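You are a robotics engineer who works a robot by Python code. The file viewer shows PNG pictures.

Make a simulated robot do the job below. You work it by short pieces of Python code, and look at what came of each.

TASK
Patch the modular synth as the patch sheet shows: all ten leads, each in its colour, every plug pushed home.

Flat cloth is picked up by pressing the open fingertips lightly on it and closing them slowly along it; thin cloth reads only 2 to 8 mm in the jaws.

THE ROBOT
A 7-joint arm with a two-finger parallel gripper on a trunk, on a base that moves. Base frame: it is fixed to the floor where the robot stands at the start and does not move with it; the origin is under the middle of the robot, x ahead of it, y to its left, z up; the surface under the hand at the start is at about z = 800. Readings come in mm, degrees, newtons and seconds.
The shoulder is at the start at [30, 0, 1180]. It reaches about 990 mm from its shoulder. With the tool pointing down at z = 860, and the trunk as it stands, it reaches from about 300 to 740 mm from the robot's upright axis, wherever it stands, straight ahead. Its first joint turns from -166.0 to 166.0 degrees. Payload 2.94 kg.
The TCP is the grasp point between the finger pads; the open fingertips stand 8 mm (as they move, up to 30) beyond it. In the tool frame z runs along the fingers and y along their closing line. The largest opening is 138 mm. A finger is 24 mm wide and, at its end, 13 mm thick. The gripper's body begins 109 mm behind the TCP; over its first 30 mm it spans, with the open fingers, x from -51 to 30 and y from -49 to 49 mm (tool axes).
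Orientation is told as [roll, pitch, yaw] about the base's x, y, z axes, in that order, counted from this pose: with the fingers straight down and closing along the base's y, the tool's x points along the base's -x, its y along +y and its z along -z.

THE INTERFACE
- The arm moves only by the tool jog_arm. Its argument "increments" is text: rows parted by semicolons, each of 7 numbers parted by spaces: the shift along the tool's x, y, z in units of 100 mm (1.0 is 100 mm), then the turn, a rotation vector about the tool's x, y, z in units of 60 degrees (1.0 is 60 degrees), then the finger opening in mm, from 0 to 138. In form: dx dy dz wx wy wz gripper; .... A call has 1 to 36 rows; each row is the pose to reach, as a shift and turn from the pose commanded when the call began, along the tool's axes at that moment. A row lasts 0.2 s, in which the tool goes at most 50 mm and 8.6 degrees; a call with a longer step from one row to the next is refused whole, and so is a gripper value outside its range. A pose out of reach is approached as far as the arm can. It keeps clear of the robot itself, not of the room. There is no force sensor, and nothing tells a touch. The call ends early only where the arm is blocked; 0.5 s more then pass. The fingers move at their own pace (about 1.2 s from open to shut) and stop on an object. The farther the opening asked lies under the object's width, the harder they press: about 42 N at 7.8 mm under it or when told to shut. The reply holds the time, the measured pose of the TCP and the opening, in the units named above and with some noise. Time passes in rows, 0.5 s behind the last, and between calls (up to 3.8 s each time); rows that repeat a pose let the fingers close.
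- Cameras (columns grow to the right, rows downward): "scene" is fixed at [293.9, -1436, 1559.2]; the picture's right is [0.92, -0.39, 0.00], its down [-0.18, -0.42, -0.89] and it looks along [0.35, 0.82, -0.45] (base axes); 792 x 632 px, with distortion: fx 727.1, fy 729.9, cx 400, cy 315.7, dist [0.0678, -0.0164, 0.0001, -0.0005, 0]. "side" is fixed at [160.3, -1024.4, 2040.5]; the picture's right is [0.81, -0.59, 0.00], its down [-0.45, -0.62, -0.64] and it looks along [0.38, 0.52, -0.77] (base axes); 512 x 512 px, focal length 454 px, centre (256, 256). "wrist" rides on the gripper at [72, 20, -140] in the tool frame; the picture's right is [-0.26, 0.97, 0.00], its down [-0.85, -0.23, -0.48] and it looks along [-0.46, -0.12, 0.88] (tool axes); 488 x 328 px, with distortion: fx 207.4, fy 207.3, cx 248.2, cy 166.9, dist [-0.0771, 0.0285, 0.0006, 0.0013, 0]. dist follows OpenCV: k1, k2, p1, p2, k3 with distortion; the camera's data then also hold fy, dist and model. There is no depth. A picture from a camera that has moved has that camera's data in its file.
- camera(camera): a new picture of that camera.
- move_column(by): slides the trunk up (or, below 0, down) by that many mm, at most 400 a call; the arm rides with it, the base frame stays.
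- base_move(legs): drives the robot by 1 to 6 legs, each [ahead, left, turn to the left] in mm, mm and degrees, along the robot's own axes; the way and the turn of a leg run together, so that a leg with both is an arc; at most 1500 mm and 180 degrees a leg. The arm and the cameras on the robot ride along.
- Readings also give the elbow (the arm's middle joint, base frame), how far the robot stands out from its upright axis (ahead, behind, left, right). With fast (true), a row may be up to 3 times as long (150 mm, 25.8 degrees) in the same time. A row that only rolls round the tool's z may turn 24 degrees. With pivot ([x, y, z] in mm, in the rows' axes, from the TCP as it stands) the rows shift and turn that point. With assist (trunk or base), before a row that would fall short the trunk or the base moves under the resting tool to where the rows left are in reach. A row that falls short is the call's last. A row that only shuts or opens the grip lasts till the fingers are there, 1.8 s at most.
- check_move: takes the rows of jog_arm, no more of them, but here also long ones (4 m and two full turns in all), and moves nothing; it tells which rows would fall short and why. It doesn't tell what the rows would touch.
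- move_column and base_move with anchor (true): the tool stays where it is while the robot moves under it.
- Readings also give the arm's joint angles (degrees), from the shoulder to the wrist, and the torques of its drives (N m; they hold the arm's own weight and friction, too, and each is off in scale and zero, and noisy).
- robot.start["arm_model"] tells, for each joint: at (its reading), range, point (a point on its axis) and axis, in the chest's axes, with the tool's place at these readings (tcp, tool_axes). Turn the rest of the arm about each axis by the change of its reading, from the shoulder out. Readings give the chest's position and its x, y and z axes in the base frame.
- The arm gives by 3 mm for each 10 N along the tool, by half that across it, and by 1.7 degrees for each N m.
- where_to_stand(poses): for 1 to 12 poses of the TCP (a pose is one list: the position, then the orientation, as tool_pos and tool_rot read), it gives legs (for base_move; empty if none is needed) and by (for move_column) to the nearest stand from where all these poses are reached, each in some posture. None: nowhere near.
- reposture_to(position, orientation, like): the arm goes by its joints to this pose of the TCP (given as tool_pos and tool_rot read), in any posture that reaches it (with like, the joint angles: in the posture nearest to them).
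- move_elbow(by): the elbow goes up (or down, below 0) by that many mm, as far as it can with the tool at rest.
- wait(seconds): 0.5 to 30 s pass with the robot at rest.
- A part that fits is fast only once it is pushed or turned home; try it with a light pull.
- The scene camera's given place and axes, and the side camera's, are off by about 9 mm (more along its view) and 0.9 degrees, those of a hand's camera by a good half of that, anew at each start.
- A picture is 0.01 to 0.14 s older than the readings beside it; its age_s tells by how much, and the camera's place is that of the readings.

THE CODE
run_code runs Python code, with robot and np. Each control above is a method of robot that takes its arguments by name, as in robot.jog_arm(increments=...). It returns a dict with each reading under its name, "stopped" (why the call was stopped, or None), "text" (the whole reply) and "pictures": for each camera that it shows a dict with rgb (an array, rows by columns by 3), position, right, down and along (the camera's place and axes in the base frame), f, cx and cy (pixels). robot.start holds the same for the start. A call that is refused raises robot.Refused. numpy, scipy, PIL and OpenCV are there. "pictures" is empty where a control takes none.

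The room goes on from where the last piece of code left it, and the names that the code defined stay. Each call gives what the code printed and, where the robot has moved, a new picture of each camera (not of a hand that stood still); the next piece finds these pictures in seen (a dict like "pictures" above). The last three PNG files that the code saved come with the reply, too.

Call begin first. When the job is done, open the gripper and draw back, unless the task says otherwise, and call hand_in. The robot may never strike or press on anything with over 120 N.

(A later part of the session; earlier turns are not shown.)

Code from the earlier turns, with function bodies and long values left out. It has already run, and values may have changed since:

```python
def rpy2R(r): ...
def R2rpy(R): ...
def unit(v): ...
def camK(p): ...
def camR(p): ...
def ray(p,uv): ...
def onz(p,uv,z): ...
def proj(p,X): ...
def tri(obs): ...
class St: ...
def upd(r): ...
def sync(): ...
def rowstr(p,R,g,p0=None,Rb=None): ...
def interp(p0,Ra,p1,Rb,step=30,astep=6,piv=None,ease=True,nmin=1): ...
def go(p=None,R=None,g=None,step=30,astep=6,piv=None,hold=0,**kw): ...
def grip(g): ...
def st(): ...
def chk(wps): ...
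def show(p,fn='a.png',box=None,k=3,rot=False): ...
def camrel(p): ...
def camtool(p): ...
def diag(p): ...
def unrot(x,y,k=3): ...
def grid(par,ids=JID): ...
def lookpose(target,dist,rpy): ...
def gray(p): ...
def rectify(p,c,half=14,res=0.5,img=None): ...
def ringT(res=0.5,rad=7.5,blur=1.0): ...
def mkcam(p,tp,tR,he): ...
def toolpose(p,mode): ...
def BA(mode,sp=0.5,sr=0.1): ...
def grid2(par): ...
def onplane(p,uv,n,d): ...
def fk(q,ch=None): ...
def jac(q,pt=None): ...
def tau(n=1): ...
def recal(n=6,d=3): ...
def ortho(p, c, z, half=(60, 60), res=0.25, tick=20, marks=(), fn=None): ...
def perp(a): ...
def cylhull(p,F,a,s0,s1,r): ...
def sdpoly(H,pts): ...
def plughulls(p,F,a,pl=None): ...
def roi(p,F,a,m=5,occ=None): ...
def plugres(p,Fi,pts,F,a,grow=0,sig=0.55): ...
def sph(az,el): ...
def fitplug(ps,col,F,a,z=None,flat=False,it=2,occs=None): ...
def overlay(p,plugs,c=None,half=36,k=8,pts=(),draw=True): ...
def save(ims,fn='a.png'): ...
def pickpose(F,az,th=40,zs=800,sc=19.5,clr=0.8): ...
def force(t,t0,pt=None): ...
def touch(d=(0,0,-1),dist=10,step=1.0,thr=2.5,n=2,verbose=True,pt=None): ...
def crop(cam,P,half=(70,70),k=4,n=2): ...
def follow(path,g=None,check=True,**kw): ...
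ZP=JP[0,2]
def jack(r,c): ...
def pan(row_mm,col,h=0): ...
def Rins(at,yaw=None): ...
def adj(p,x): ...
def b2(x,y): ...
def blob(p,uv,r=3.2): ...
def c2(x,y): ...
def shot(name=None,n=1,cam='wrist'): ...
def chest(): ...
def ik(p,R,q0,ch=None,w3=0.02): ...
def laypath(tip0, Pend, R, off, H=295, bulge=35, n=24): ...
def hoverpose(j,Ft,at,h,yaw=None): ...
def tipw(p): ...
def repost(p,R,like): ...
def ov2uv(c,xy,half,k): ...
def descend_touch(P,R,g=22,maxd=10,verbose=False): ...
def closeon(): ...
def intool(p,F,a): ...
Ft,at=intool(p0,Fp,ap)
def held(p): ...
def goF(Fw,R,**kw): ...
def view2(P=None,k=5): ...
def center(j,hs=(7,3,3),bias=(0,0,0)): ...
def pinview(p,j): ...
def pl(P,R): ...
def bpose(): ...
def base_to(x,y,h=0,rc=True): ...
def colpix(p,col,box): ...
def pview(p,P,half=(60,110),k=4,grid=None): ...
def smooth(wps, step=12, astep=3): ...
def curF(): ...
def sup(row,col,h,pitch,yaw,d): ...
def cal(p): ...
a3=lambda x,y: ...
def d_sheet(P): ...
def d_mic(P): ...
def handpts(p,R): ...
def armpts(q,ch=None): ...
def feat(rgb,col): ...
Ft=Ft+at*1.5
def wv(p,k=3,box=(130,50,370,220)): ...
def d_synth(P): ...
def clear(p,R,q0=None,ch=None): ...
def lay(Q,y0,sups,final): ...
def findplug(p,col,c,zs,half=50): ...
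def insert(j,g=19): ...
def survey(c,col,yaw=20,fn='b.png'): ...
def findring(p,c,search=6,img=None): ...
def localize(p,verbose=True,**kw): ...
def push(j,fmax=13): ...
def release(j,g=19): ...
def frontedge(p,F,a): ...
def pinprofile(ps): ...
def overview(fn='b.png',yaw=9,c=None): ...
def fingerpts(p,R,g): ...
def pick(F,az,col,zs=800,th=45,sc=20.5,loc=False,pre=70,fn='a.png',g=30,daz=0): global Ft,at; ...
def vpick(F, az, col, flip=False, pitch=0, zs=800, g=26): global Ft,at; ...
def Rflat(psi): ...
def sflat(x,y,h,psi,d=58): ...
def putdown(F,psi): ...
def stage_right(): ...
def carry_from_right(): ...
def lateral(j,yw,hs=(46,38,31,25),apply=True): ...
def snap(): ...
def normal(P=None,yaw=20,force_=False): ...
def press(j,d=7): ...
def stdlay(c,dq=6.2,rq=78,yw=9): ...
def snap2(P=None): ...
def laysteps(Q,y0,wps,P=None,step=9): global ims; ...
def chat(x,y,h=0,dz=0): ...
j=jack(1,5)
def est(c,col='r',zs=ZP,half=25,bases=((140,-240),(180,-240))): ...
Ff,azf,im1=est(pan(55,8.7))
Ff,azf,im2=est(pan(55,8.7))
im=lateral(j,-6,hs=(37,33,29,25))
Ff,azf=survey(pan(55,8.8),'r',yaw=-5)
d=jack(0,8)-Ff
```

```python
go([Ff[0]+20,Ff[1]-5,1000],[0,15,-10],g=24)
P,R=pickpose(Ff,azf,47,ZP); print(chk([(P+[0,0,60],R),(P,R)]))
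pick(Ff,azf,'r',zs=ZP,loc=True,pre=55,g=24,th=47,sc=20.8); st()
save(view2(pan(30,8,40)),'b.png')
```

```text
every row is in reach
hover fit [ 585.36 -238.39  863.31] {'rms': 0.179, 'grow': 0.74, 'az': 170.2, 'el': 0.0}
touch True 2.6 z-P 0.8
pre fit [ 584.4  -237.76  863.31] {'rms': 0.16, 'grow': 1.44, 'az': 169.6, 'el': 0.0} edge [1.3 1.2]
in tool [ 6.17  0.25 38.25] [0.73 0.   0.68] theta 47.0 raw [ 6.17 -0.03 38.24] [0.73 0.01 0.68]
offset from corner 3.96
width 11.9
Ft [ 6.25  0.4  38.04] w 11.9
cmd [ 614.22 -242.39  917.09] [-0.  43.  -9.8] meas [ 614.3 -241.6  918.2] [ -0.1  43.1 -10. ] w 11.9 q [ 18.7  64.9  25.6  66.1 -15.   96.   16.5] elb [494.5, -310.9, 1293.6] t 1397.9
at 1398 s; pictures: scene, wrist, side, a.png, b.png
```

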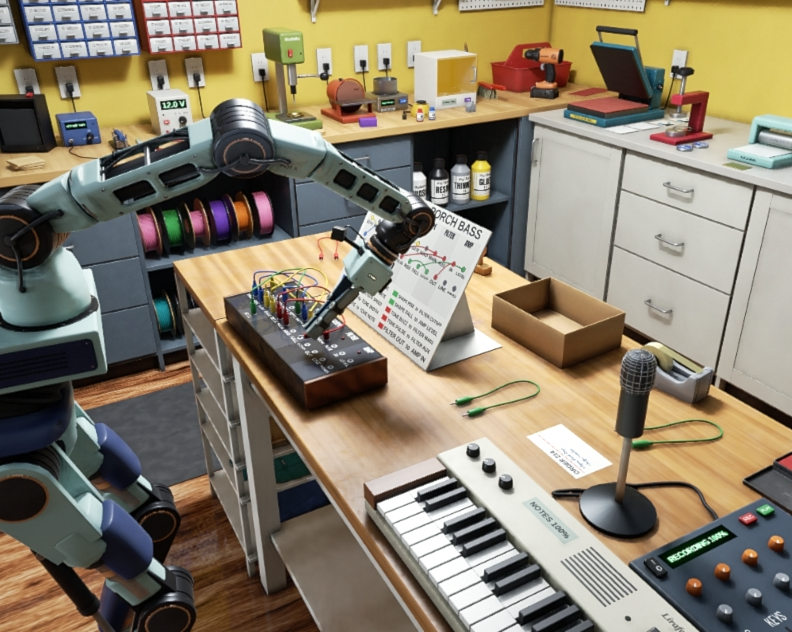

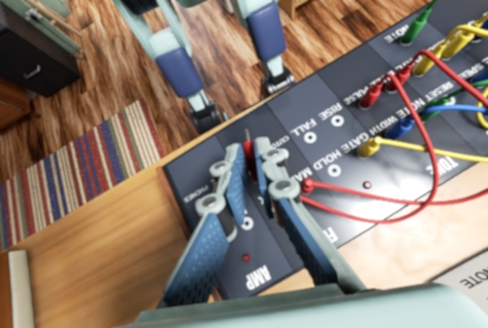

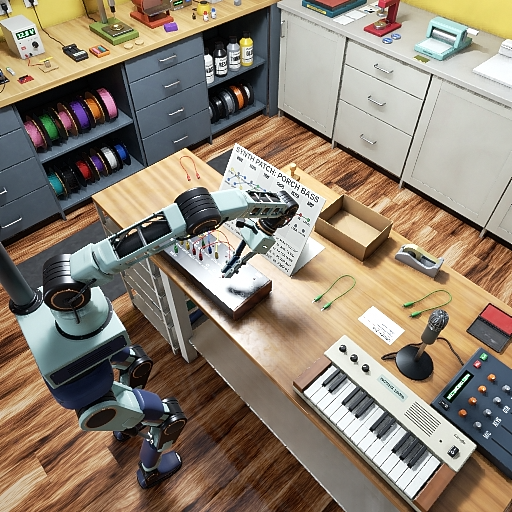

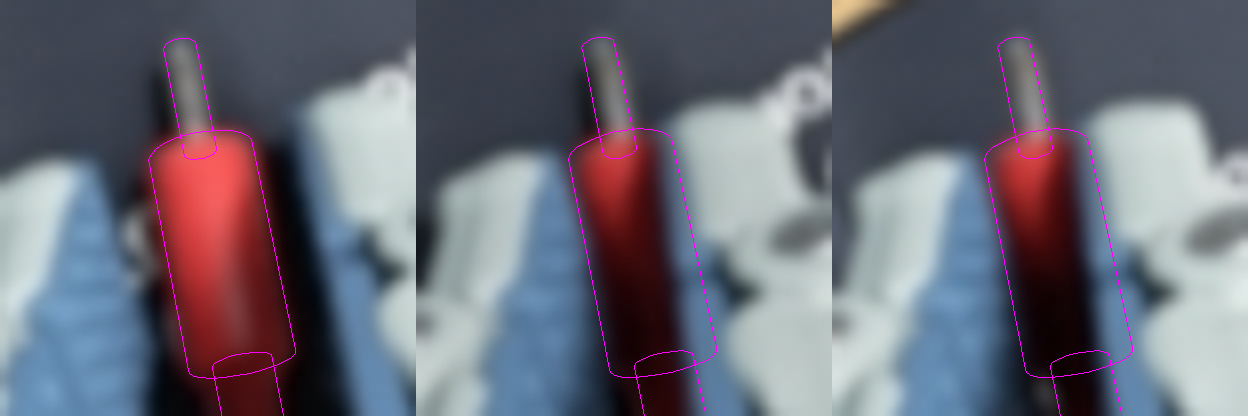

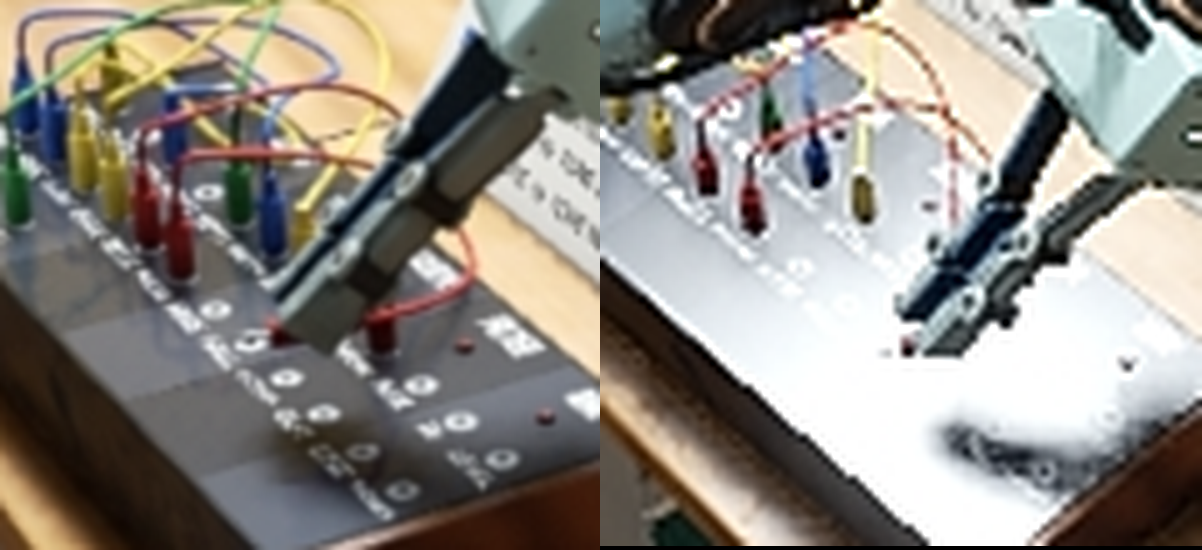

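```python
j=jack(0,9); yw=45
follow(smooth([(pan(35,9.3,58),[0,20,10]),(pan(15,9.3,62),[0,-20,35]),(j+[0,0,50],Rins(at,yw))],step=9))
im=lateral(j,yw); st()
save(view2(pan(10,8,40))+[im],'b.png')
```

```text
pin lateral [(0.6, 100), (0.32, 84), (0.81, 54)]
applied 0.58
cmd [ 627.3  -253.97  912.84] [  0.   -46.96  45.  ] meas [ 626.5 -254.2  912.6] [  0.2 -47.2  45. ] w 11.9 q [ 81.4  63.4  60.4 128.5 -35.8   6.8 -53. ] elb [250.2, -539.1, 1314.5] t 1408.6
at 1409 s; pictures: scene, wrist, side, b.png
```

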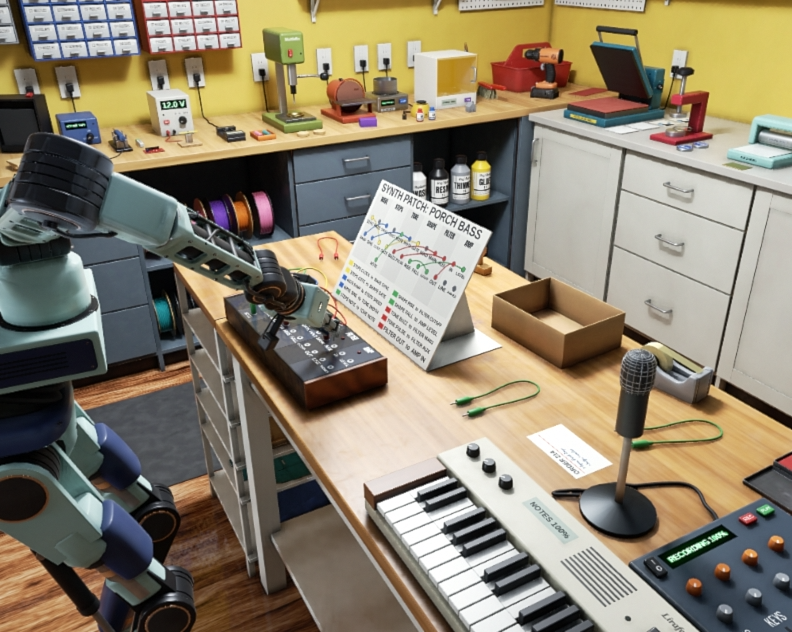

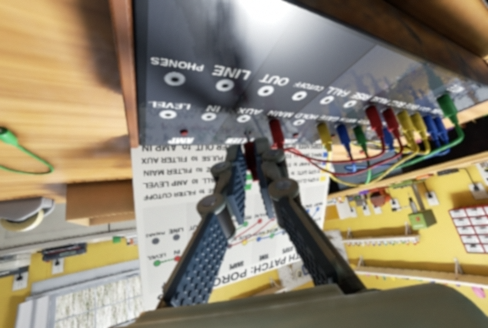

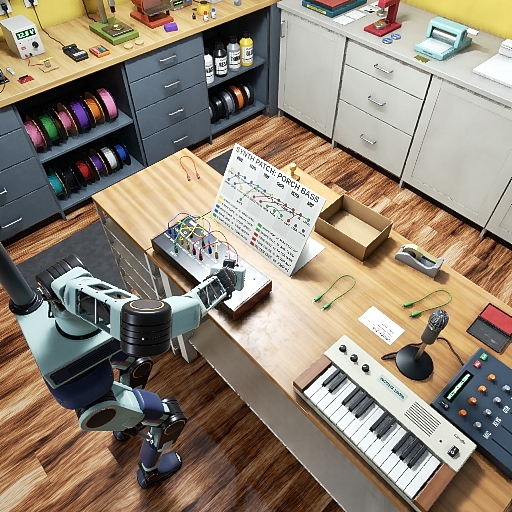

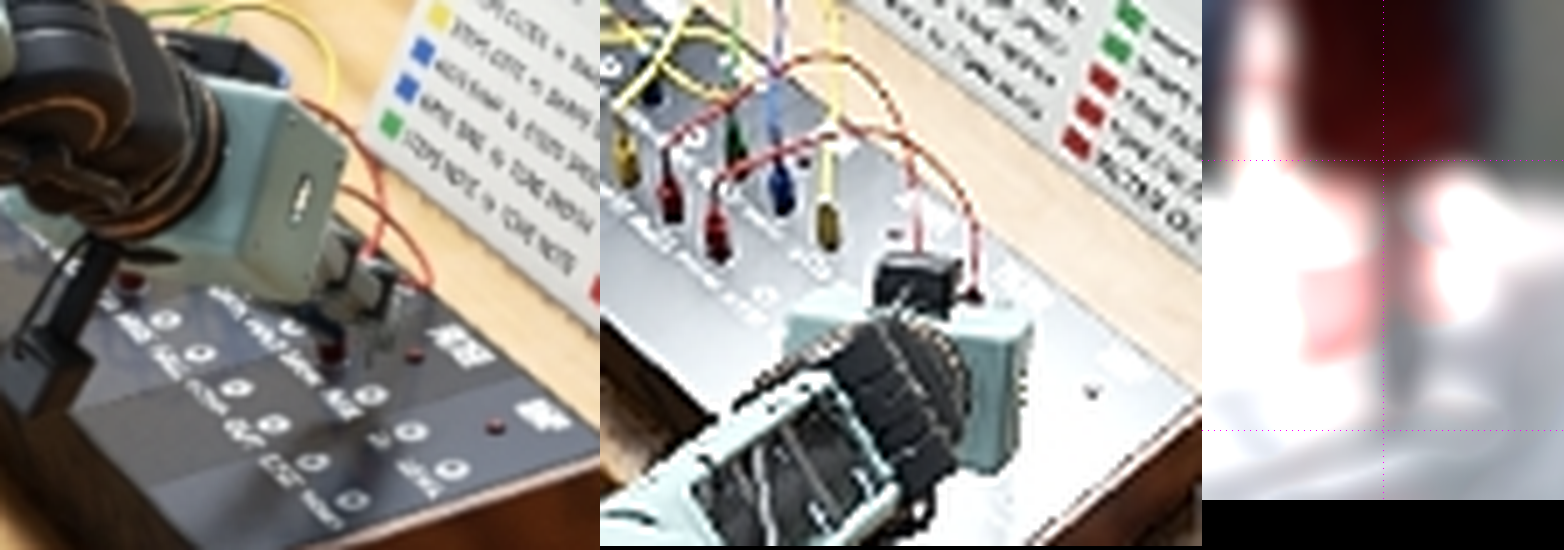

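```python
ok=insert(j,g=19)
if ok:
    normal([560,-260,1130],yaw=0); p=overview(c=pan(20,7))
save(view2(pan(10,8,40)),'c.png')
```

```text
loc 9 rings [-0.53 -0.23  0.56  0.13 -0.04  0.03] rms px 0.17
tip-j [ 0.12 -0.81  2.95] axis [-0.  0. -1.]
depth/force -0.4/1 0.8/-1 2.1/2 3.6/2 4.5/3 6.7/2 7.5/3 7.9/4 8.8/7 9.5/7 12.0/7 13.5/6 13.5/9 13.6/12 13.5/14
home [ -0.29   0.03 -13.54] [ 0.74  0.09 14.19] w 11.9
cmd [ 610.51 -271.93  984.87] [  0. -28.  45.] meas [ 610.  -272.4  984.6] [ -0.1 -28.   45. ] w 19.6 q [ 78.1  40.   67.8 126.  -27.   25.4 -42. ] elb [249.9, -445.8, 1438.3] t 1430.7
cmd [ 560. -260. 1130.] [ 0.  0. 20.] meas [ 560.9 -260.9 1130.9] [-0.1  0.2 20.1] w 19.6 q [  9.9   4.8   4.  111.   -0.6  64.4 -25.6] elb [234.6, -228.9, 1526.3] t 1436.2
at 1439 s; pictures: scene, wrist, side, a.png, b.png, c.png
```

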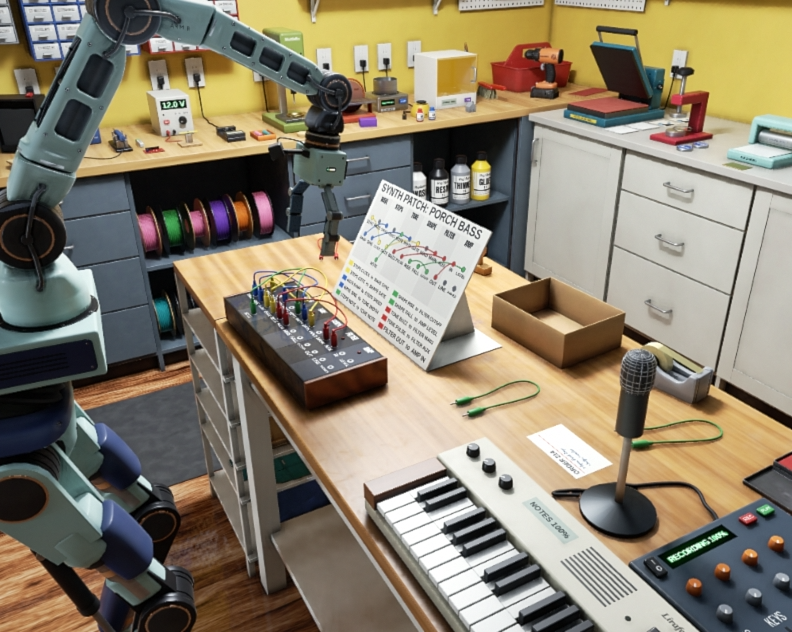

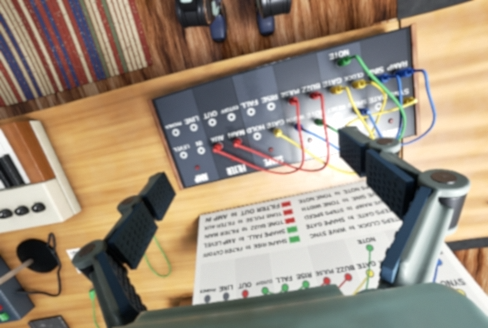

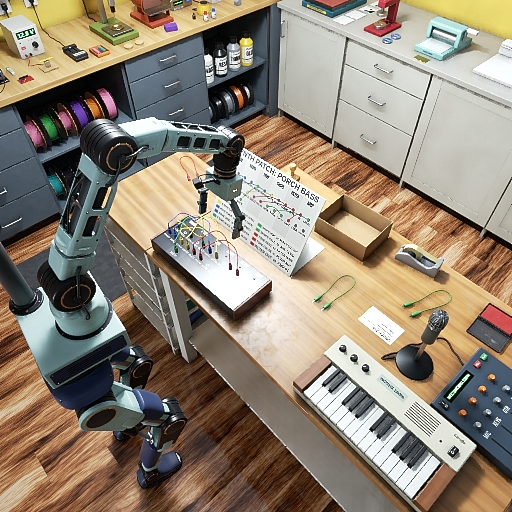

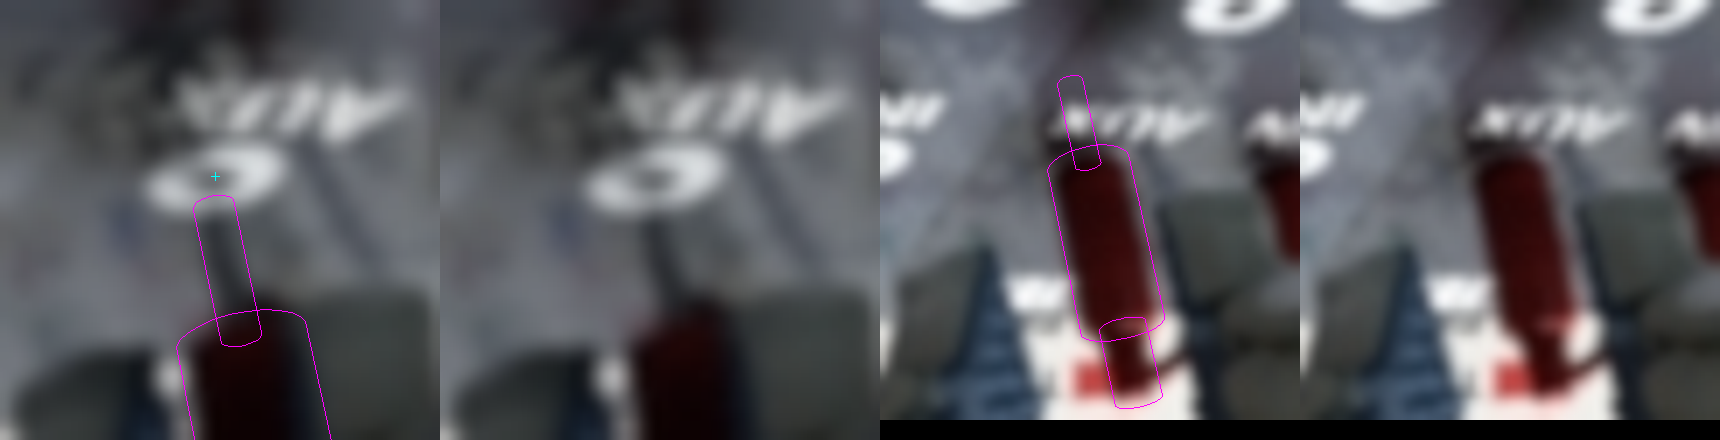

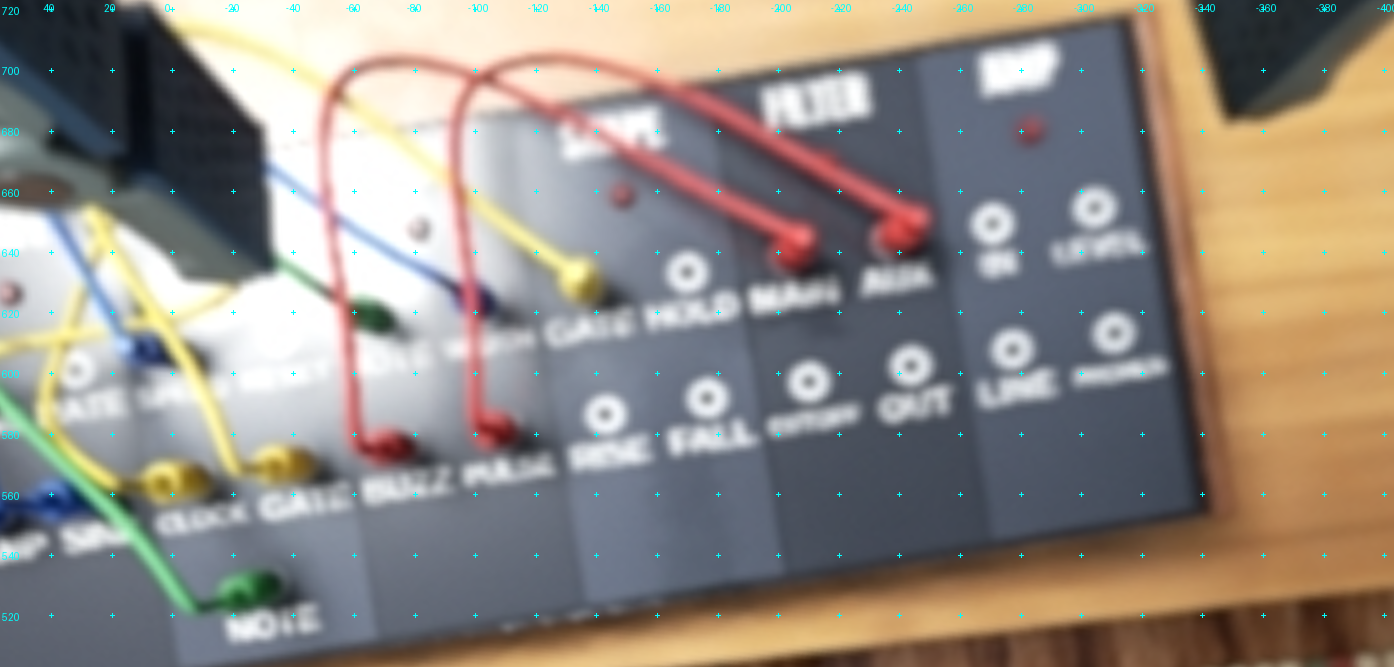

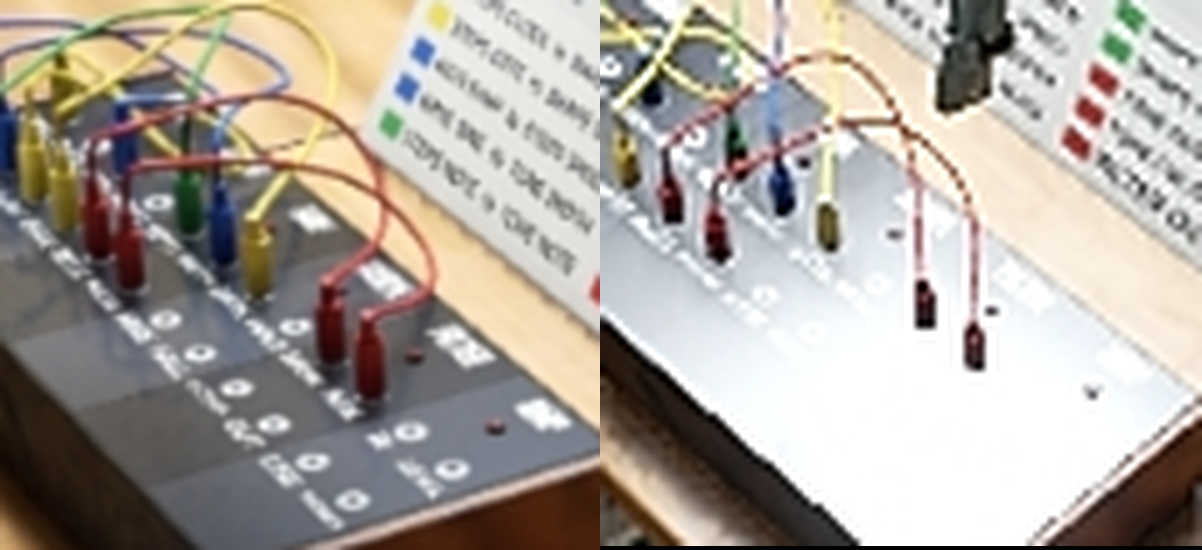

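```python
go([600,-240,1130],[0,0,0],g=100)
base_to(170,-430)
go([780,-480,1080],[0,-12,-5],g=120); p=shot('gr',3)
ortho(p,[930,-540],806,(260,240),0.5,20,fn='a.png')
Fg,azg=findplug(p,'g',np.array([811,-441,806]),800,half=12); st()
R=rpy2R([0,0,azg+180]); print(clear(np.array([Fg[0]+12,Fg[1],828]),R))
```

```text
base [ 170.  -436.3    0.1] None out [511.0, 283.0, 283.0, 283.0]
recal [0.64 0.25 1.1 ] [-0.07  0.06 -0.02]
found 208 [ 812.26 -443.    806.  ] {'rms': 0.109, 'grow': -0.49, 'az': -174.2, 'el': 0.0}
cmd [ 780. -480. 1080.] [ -0. -12.  -5.] meas [ 779.9 -480.2 1078.6] [  0.  -11.9  -5.2] w 119.8 q [ 3.9 27.7 -0.8 88.8  0.3 51.6  0.6] elb [397.0, -446.2, 1471.0] t 1447.5
{'q': [1.0, 63.0, -0.0, 68.0, -0.0, 50.0, -7.0], 'e': 0.0, 'sheet': 82, 'synth': 124, 'mic': 254, 'zmin': 858}
at 1447 s; pictures: scene, wrist, side, a.png
```

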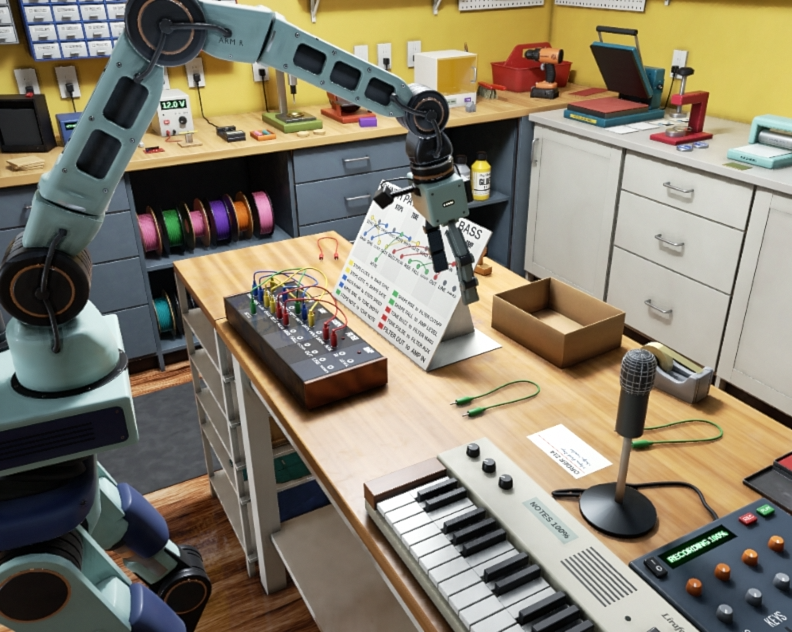

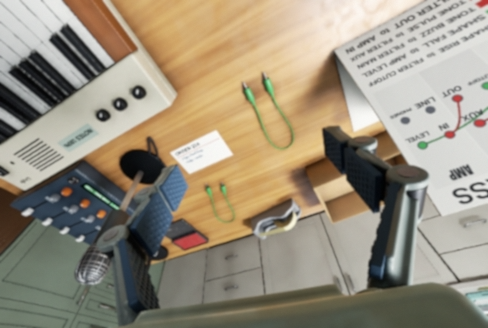

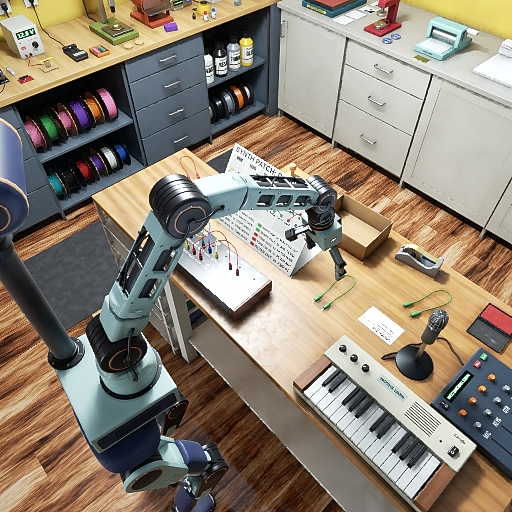

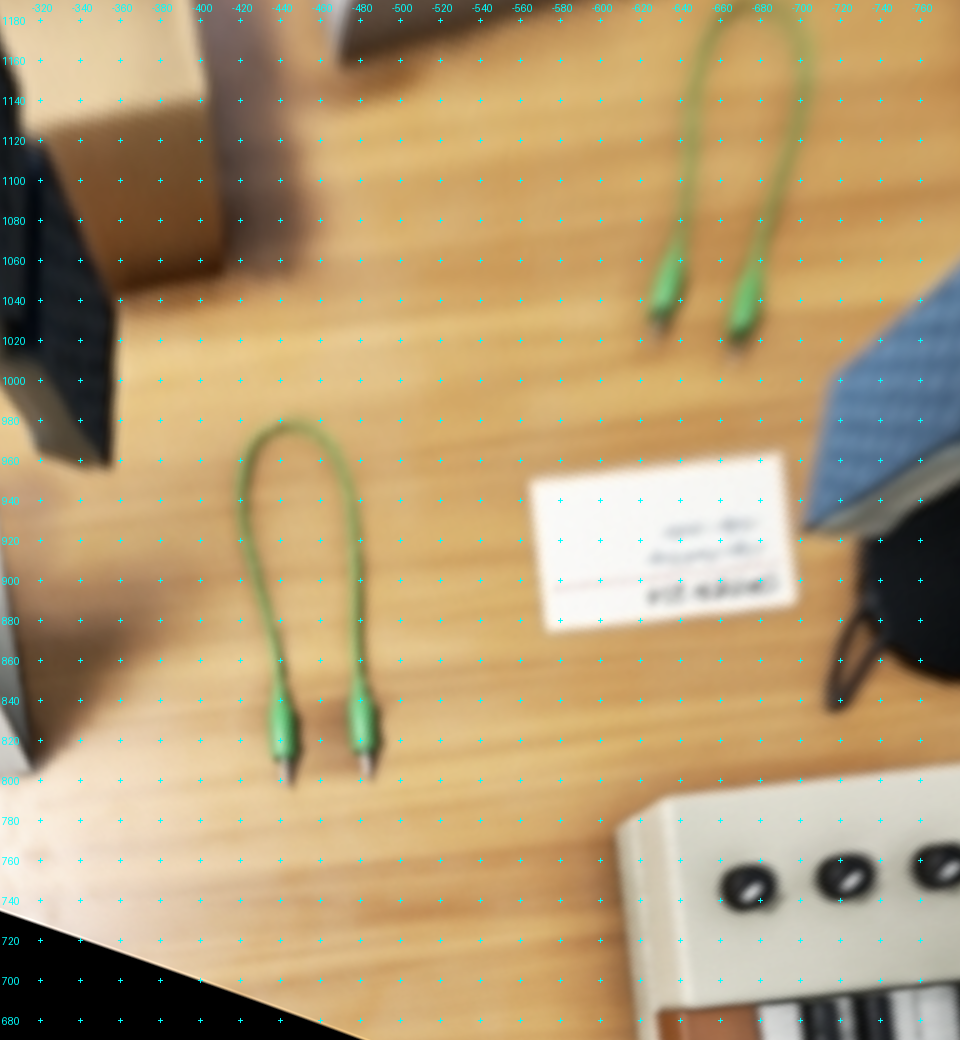

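```python
go([820,-460,960],[0,-5,5],g=26)
vpick(Fg,azg,'g')
follow(smooth([([800,-470,930],Rflat(0)),([750,-510,1060],Rflat(-10)),sflat(720,-555,335,-20)],step=12)); upd(robot.wait(seconds=2)); st()
save([crop('scene',curF()+[40,0,-160],(90,130),3,1),crop('side',curF()+[40,0,-160],(60,78),5,1)],'a.png')
```

```text
hover fit [ 811.84 -441.82  806.  ] {'rms': 0.115, 'grow': -0.42, 'az': -176.3, 'el': 0.0}
touch True 2.6 z-P -0.2
width 11.5
[12.45  0.   22.62] [ 1.  0. -0.] 11.5
cmd [ 677.2  -539.42 1157.62] [  0.   0. -20.] meas [ 678.5 -539.3 1157.7] [  0.    0.3 -19.7] w 11.5 q [ 8.4 18.4 -5.4 88.5  1.8 73.4  5.9] elb [344.9, -460.3, 1497.1] t 1473.0
at 1473 s; pictures: scene, wrist, side, a.png
```

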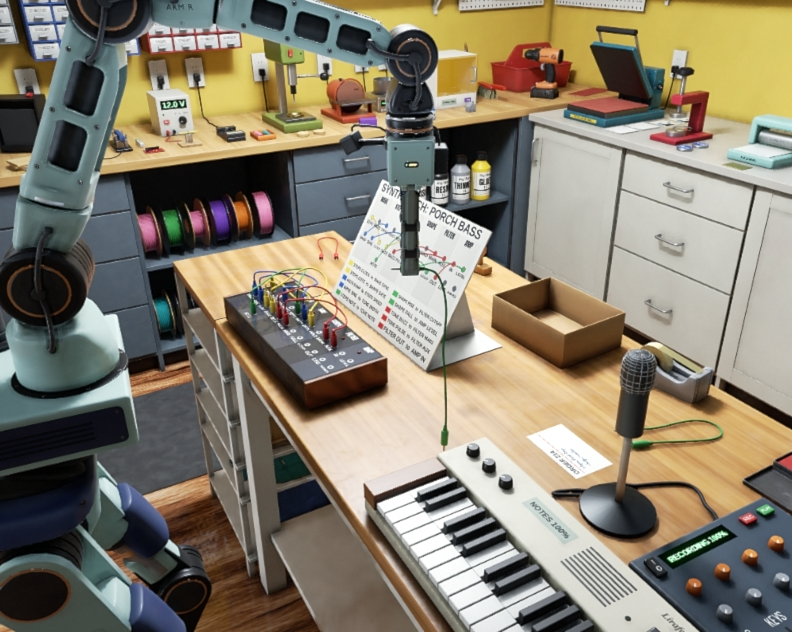

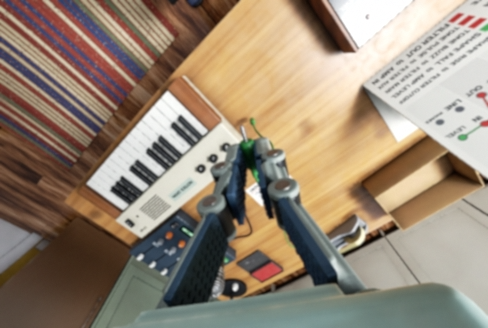

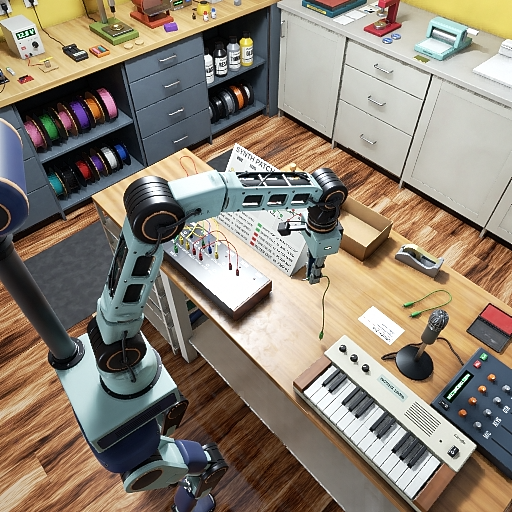

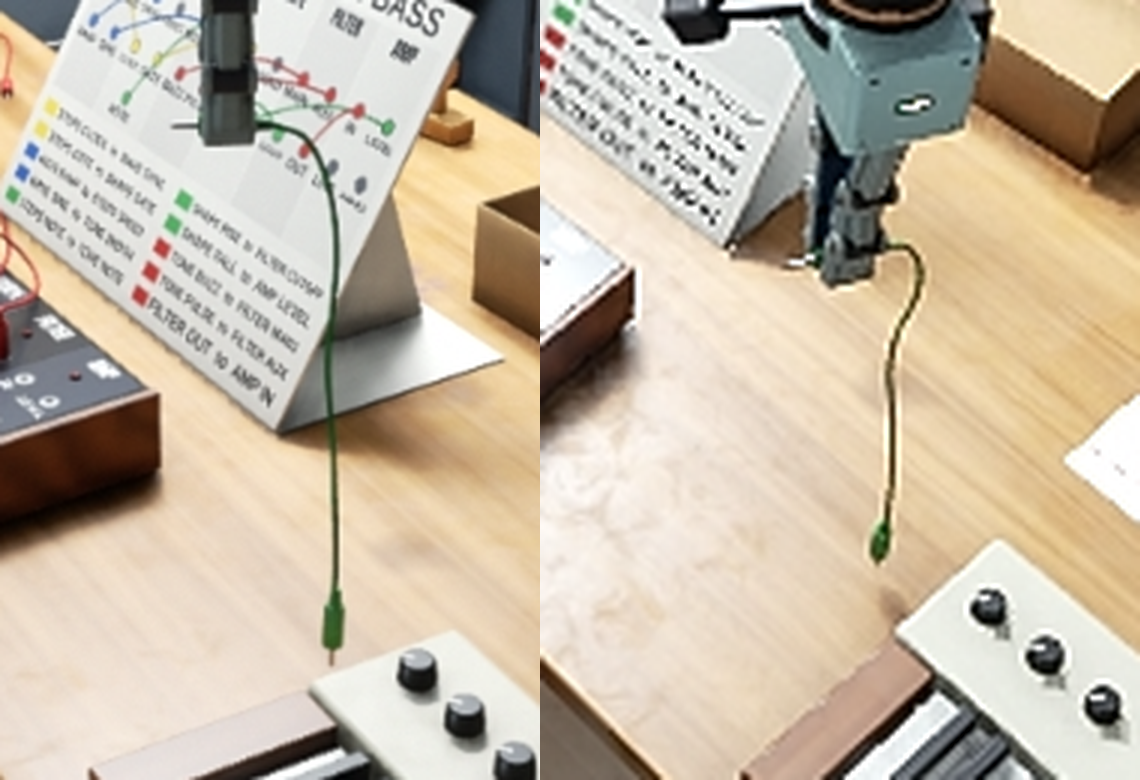

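```python
p=stage_right()
Fg,azg=findplug(p,'g',np.array([652,-545,806]),800,half=12)
ortho(p,[670,-480],806,(110,130),0.3,20,marks=[Fg,Fg-sph(azg,0)*36],fn='b.png')
P,R=pickpose(Fg,azg,45,800); print(clear(P,R)); print(chk([(P+[0,0,70],R),(P,R)])); st()
```

```text
set down True 3.85183669689558 [ 652. -545.  805.]
found 251 [ 651.93 -547.07  806.  ] {'rms': 0.108, 'grow': -0.41, 'az': -95.3, 'el': 0.0}
{'q': [-13.0, 57.0, -0.0, 101.0, -55.0, 55.0, -26.0], 'e': 0.0, 'sheet': 139, 'synth': 45, 'mic': 338, 'zmin': 841}
every row is in reach
cmd [ 670. -500.  920.] [ 0.  5. 85.] meas [ 670.7 -500.8  920.4] [-0.1  4.9 85. ] w 70.5 q [ 16.2  35.2  13.6 107.4 -20.   39.8 -74.1] elb [427.8, -490.6, 1442.3] t 1501.5
at 1502 s; pictures: scene, wrist, side, b.png
```

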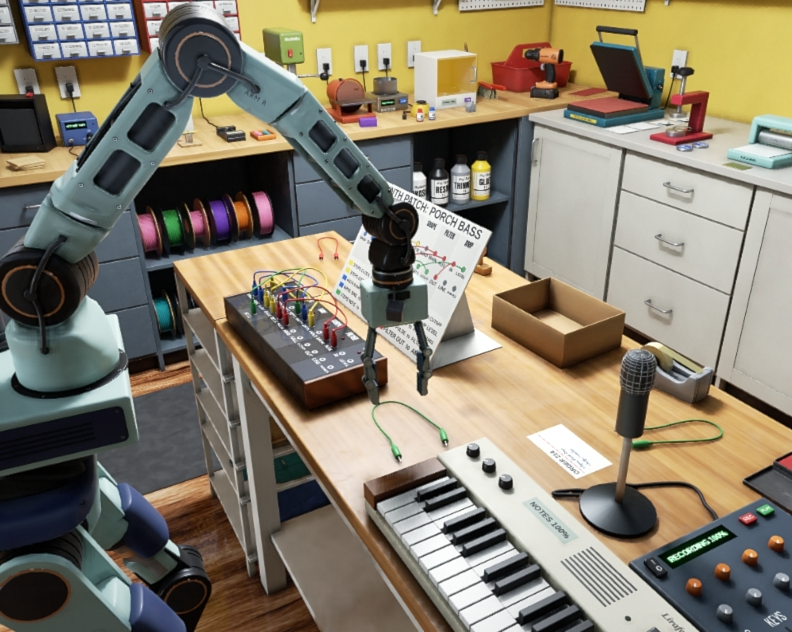

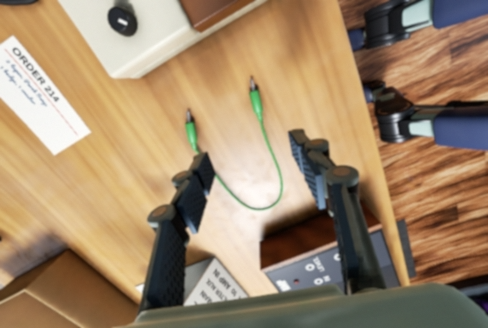

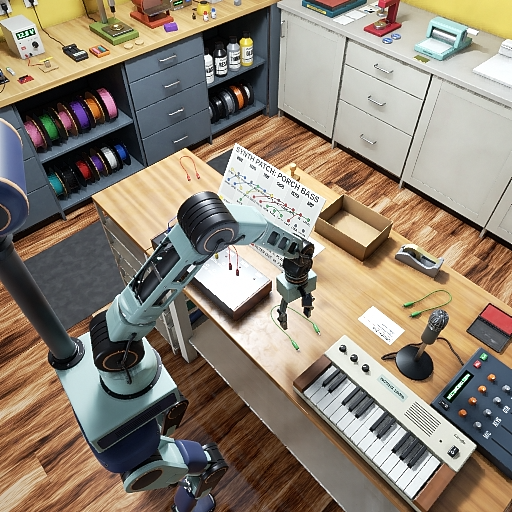

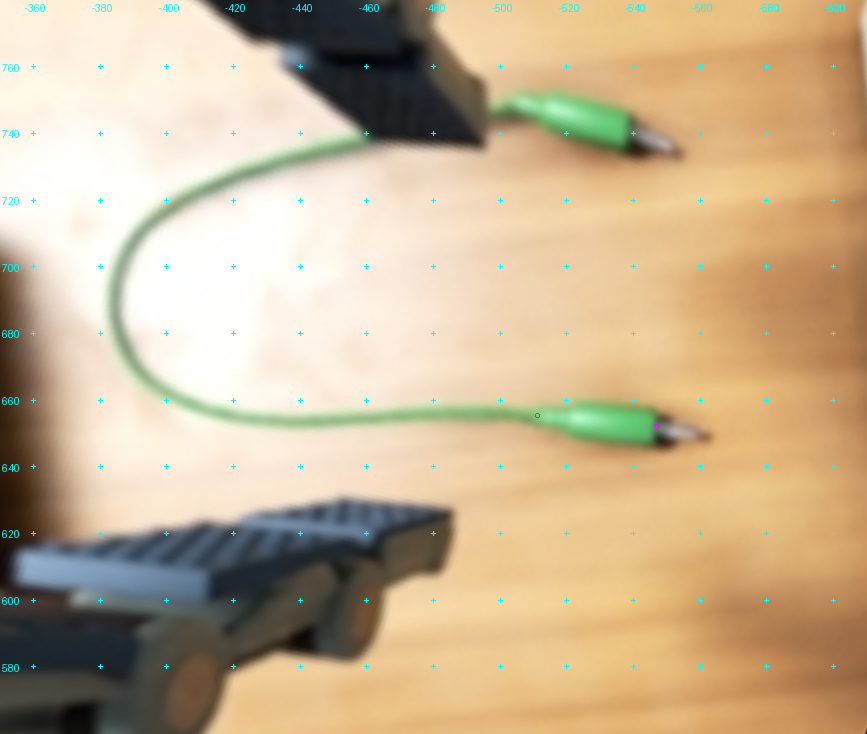

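```python
pick(Fg,azg,'g'); st(); print(at)
```

```text
hover fit [ 652.29 -546.77  806.  ] {'rms': 0.092, 'grow': -0.17, 'az': -94.7, 'el': 0.0}
touch True 2.6 z-P -0.2
pre fit [ 652.61 -547.26  806.  ] {'rms': 0.095, 'grow': -0.21, 'az': -95.3, 'el': 0.0} edge [0.3 0.9]
in tool [ 5.33  0.25 37.98] [0.7  0.   0.71] theta 44.8 raw [ 5.33  0.43 37.98] [0.7  0.01 0.71]
offset from corner 4.34
width 11.5
Ft [ 5.32  0.4  38.01] w 11.5
cmd [ 654.24 -516.56  858.45] [ 0.  45.  85.3] meas [ 654.3 -518.7  857.5] [-0.  45.2 85.2] w 11.5 q [-19.6  53.6  -8.4 102.8 -47.5  51.8 -32.1] elb [494.6, -335.9, 1353.4] t 1515.2
[0.7  0.   0.71]
at 1515 s; pictures: scene, wrist, side, a.png
```

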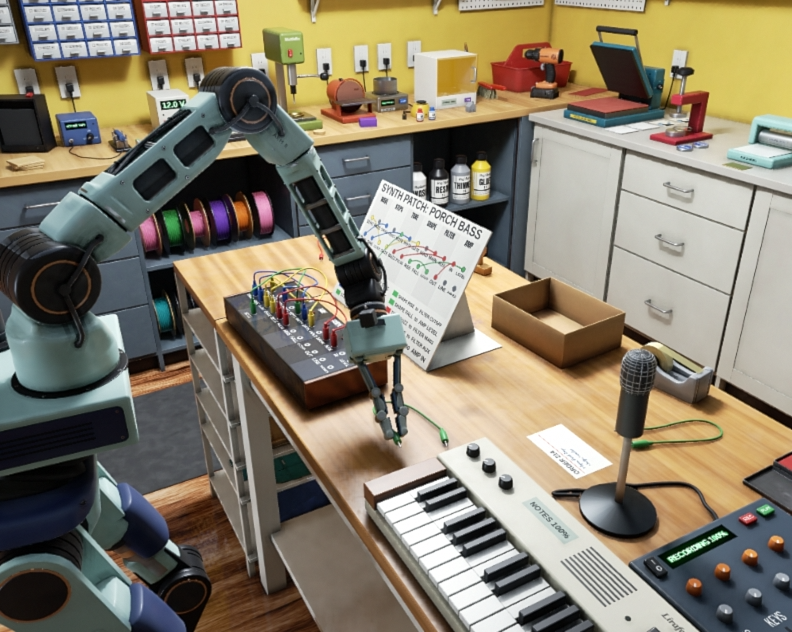

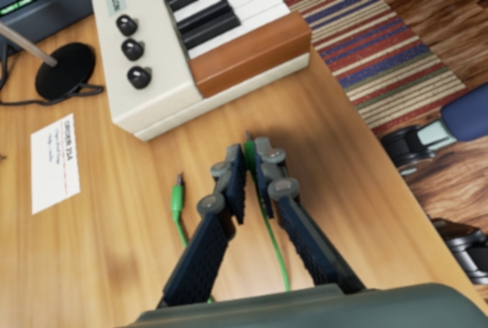

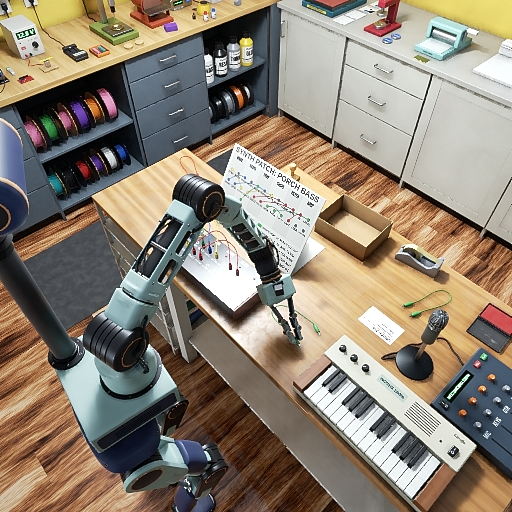

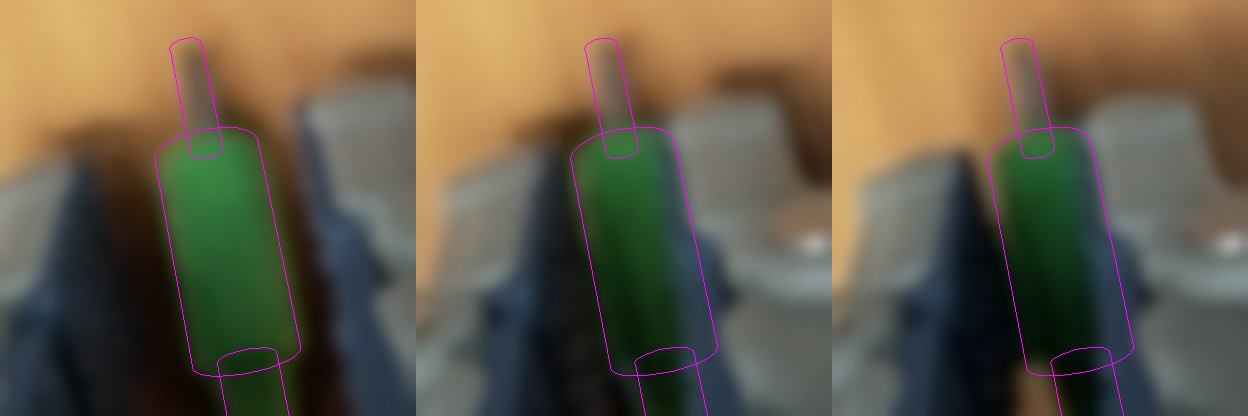

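```python
carry_from_right(); go([620,-440,1250],[0,-10,-55],step=12)
base_to(10,-270); st()
j=jack(1,6)
laysteps(pan(80,11.2),-55,[sup(42,10.3,232,-12,-55,52),sup(25,9.1,180,-25,-42,45),sup(30,7.5,125,-38,-24,35),(pan(60,6.1,85),Rins(at,-8)),(pan(56,6,55),Rins(at,-8)),(j+[0,0,28],Rins(at,-8))],P=pan(25,9.3,60))
```

```text
base [  10.9 -268.5   -0.1] None out [495.0, 283.0, 283.0, 283.0]
recal [ 0.43 -0.24  0.46] [ 0.06  0.2  -0.08]
cmd [ 463.43 -273.64 1250.46] [  0.06  -9.94 -55.26] meas [ 463.6 -274.  1250.6] [  0.   -9.9 -55.3] w 11.5 q [-2.2  1.4  2.6 95.4 -8.8 78.2 61.4] elb [87.5, -267.6, 1525.4] t 1532.4
cmd [ 563.32 -140.1   916.02] [  0.   -44.82  -8.  ] meas [ 563.7 -139.8  915.9] [ -0.2 -44.6  -8.1] w 11.5 q [ -18.3   36.4    7.5  128.4 -132.1   35.5  159.1] elb [270.3, -191.1, 1435.5] t 1553.2
at 1553 s; pictures: scene, wrist, side, a.png, b.png
```

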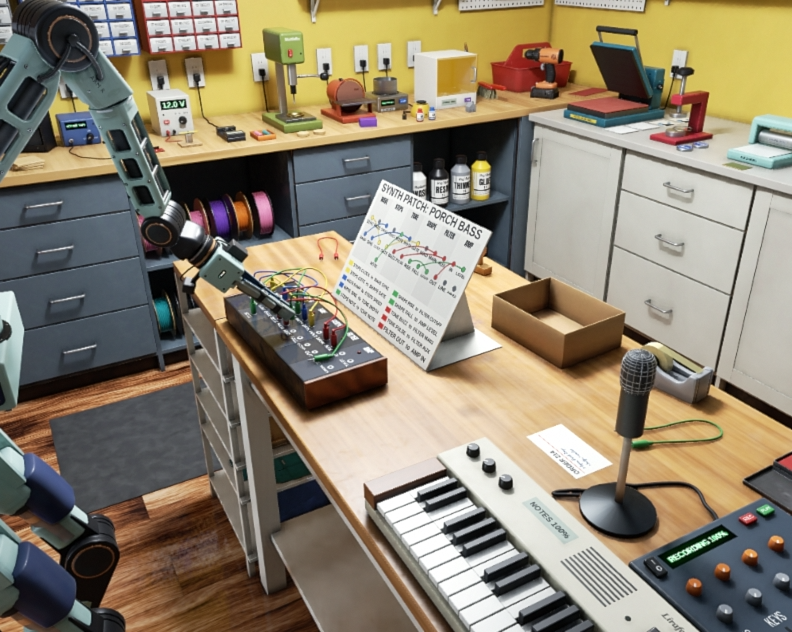

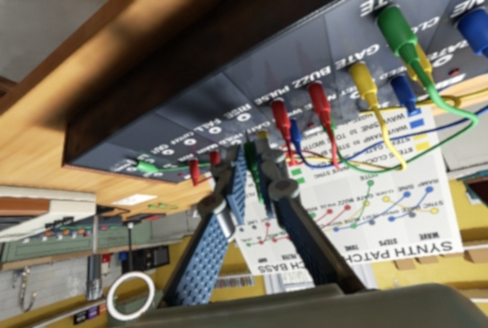

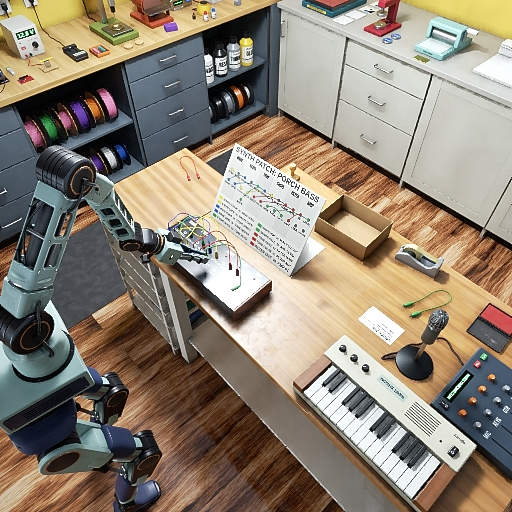

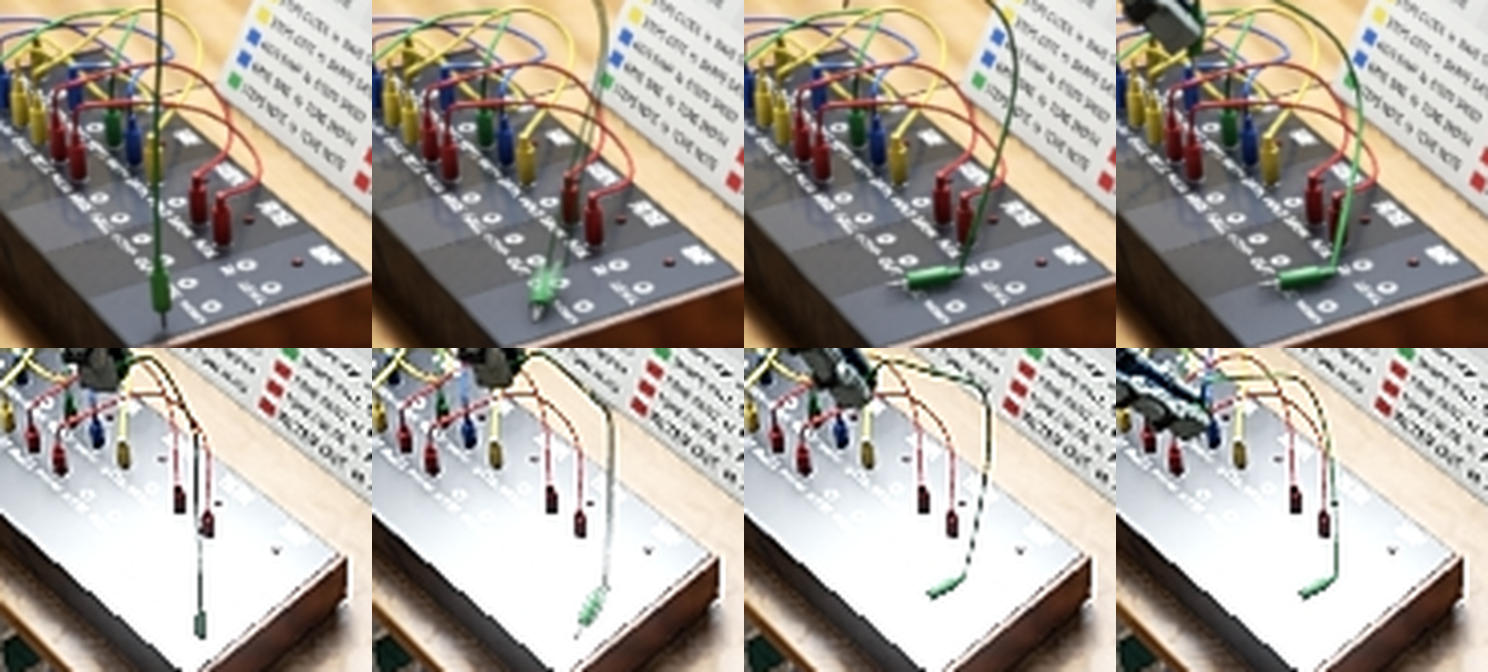

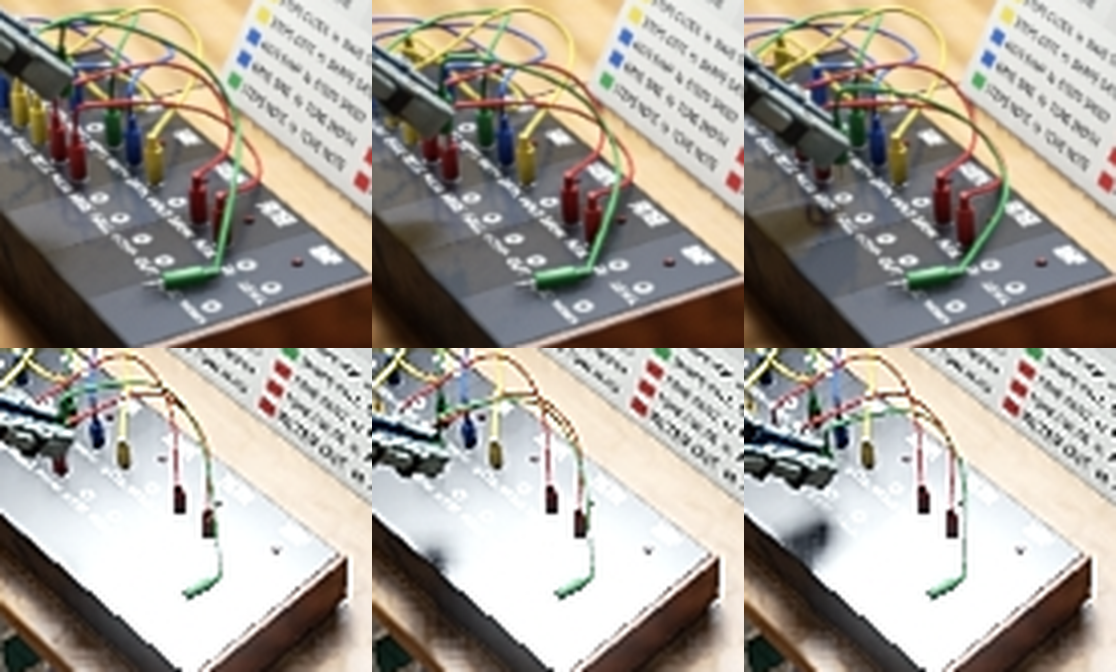

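```python
R=Rins(at,-6); print(chk([(j+[0,0,-8]-R@Ft,R)]))
im=lateral(j,-6,hs=(37,33,29,25))
ok=insert(j,g=18)
save(view2(pan(30,8,40))+[im],'b.png')
```

```text
every row is in reach
pin lateral [(-0.31, 55), (-0.21, 47), (-0.11, 41)]
applied -0.21
loc 5 rings [ 0.19 -1.12 -0.38 -0.09 -0.04 -0.05] rms px 0.13
tip-j [-0.12 -0.21  2.89] axis [ 0. -0. -1.]
depth/force -0.5/1 0.5/1 2.1/1 2.9/2 5.2/3 6.6/1 7.2/3 7.8/4 8.1/7 8.8/7 11.3/5 12.6/7 13.3/8 13.3/12 13.4/13
home [  0.78  -0.33 -13.37] [-0.73 -2.5  13.22] w 11.5
cmd [ 539.84 -136.65  985.94] [  0. -28.  -6.] meas [ 541.  -138.3  985.5] [  0.1 -28.   -6.3] w 17.7 q [ -5.2  22.8  18.4 122.5 -64.   21.5  84.8] elb [208.8, -239.2, 1489.0] t 1578.2
at 1578 s; pictures: scene, wrist, side, a.png, b.png
```

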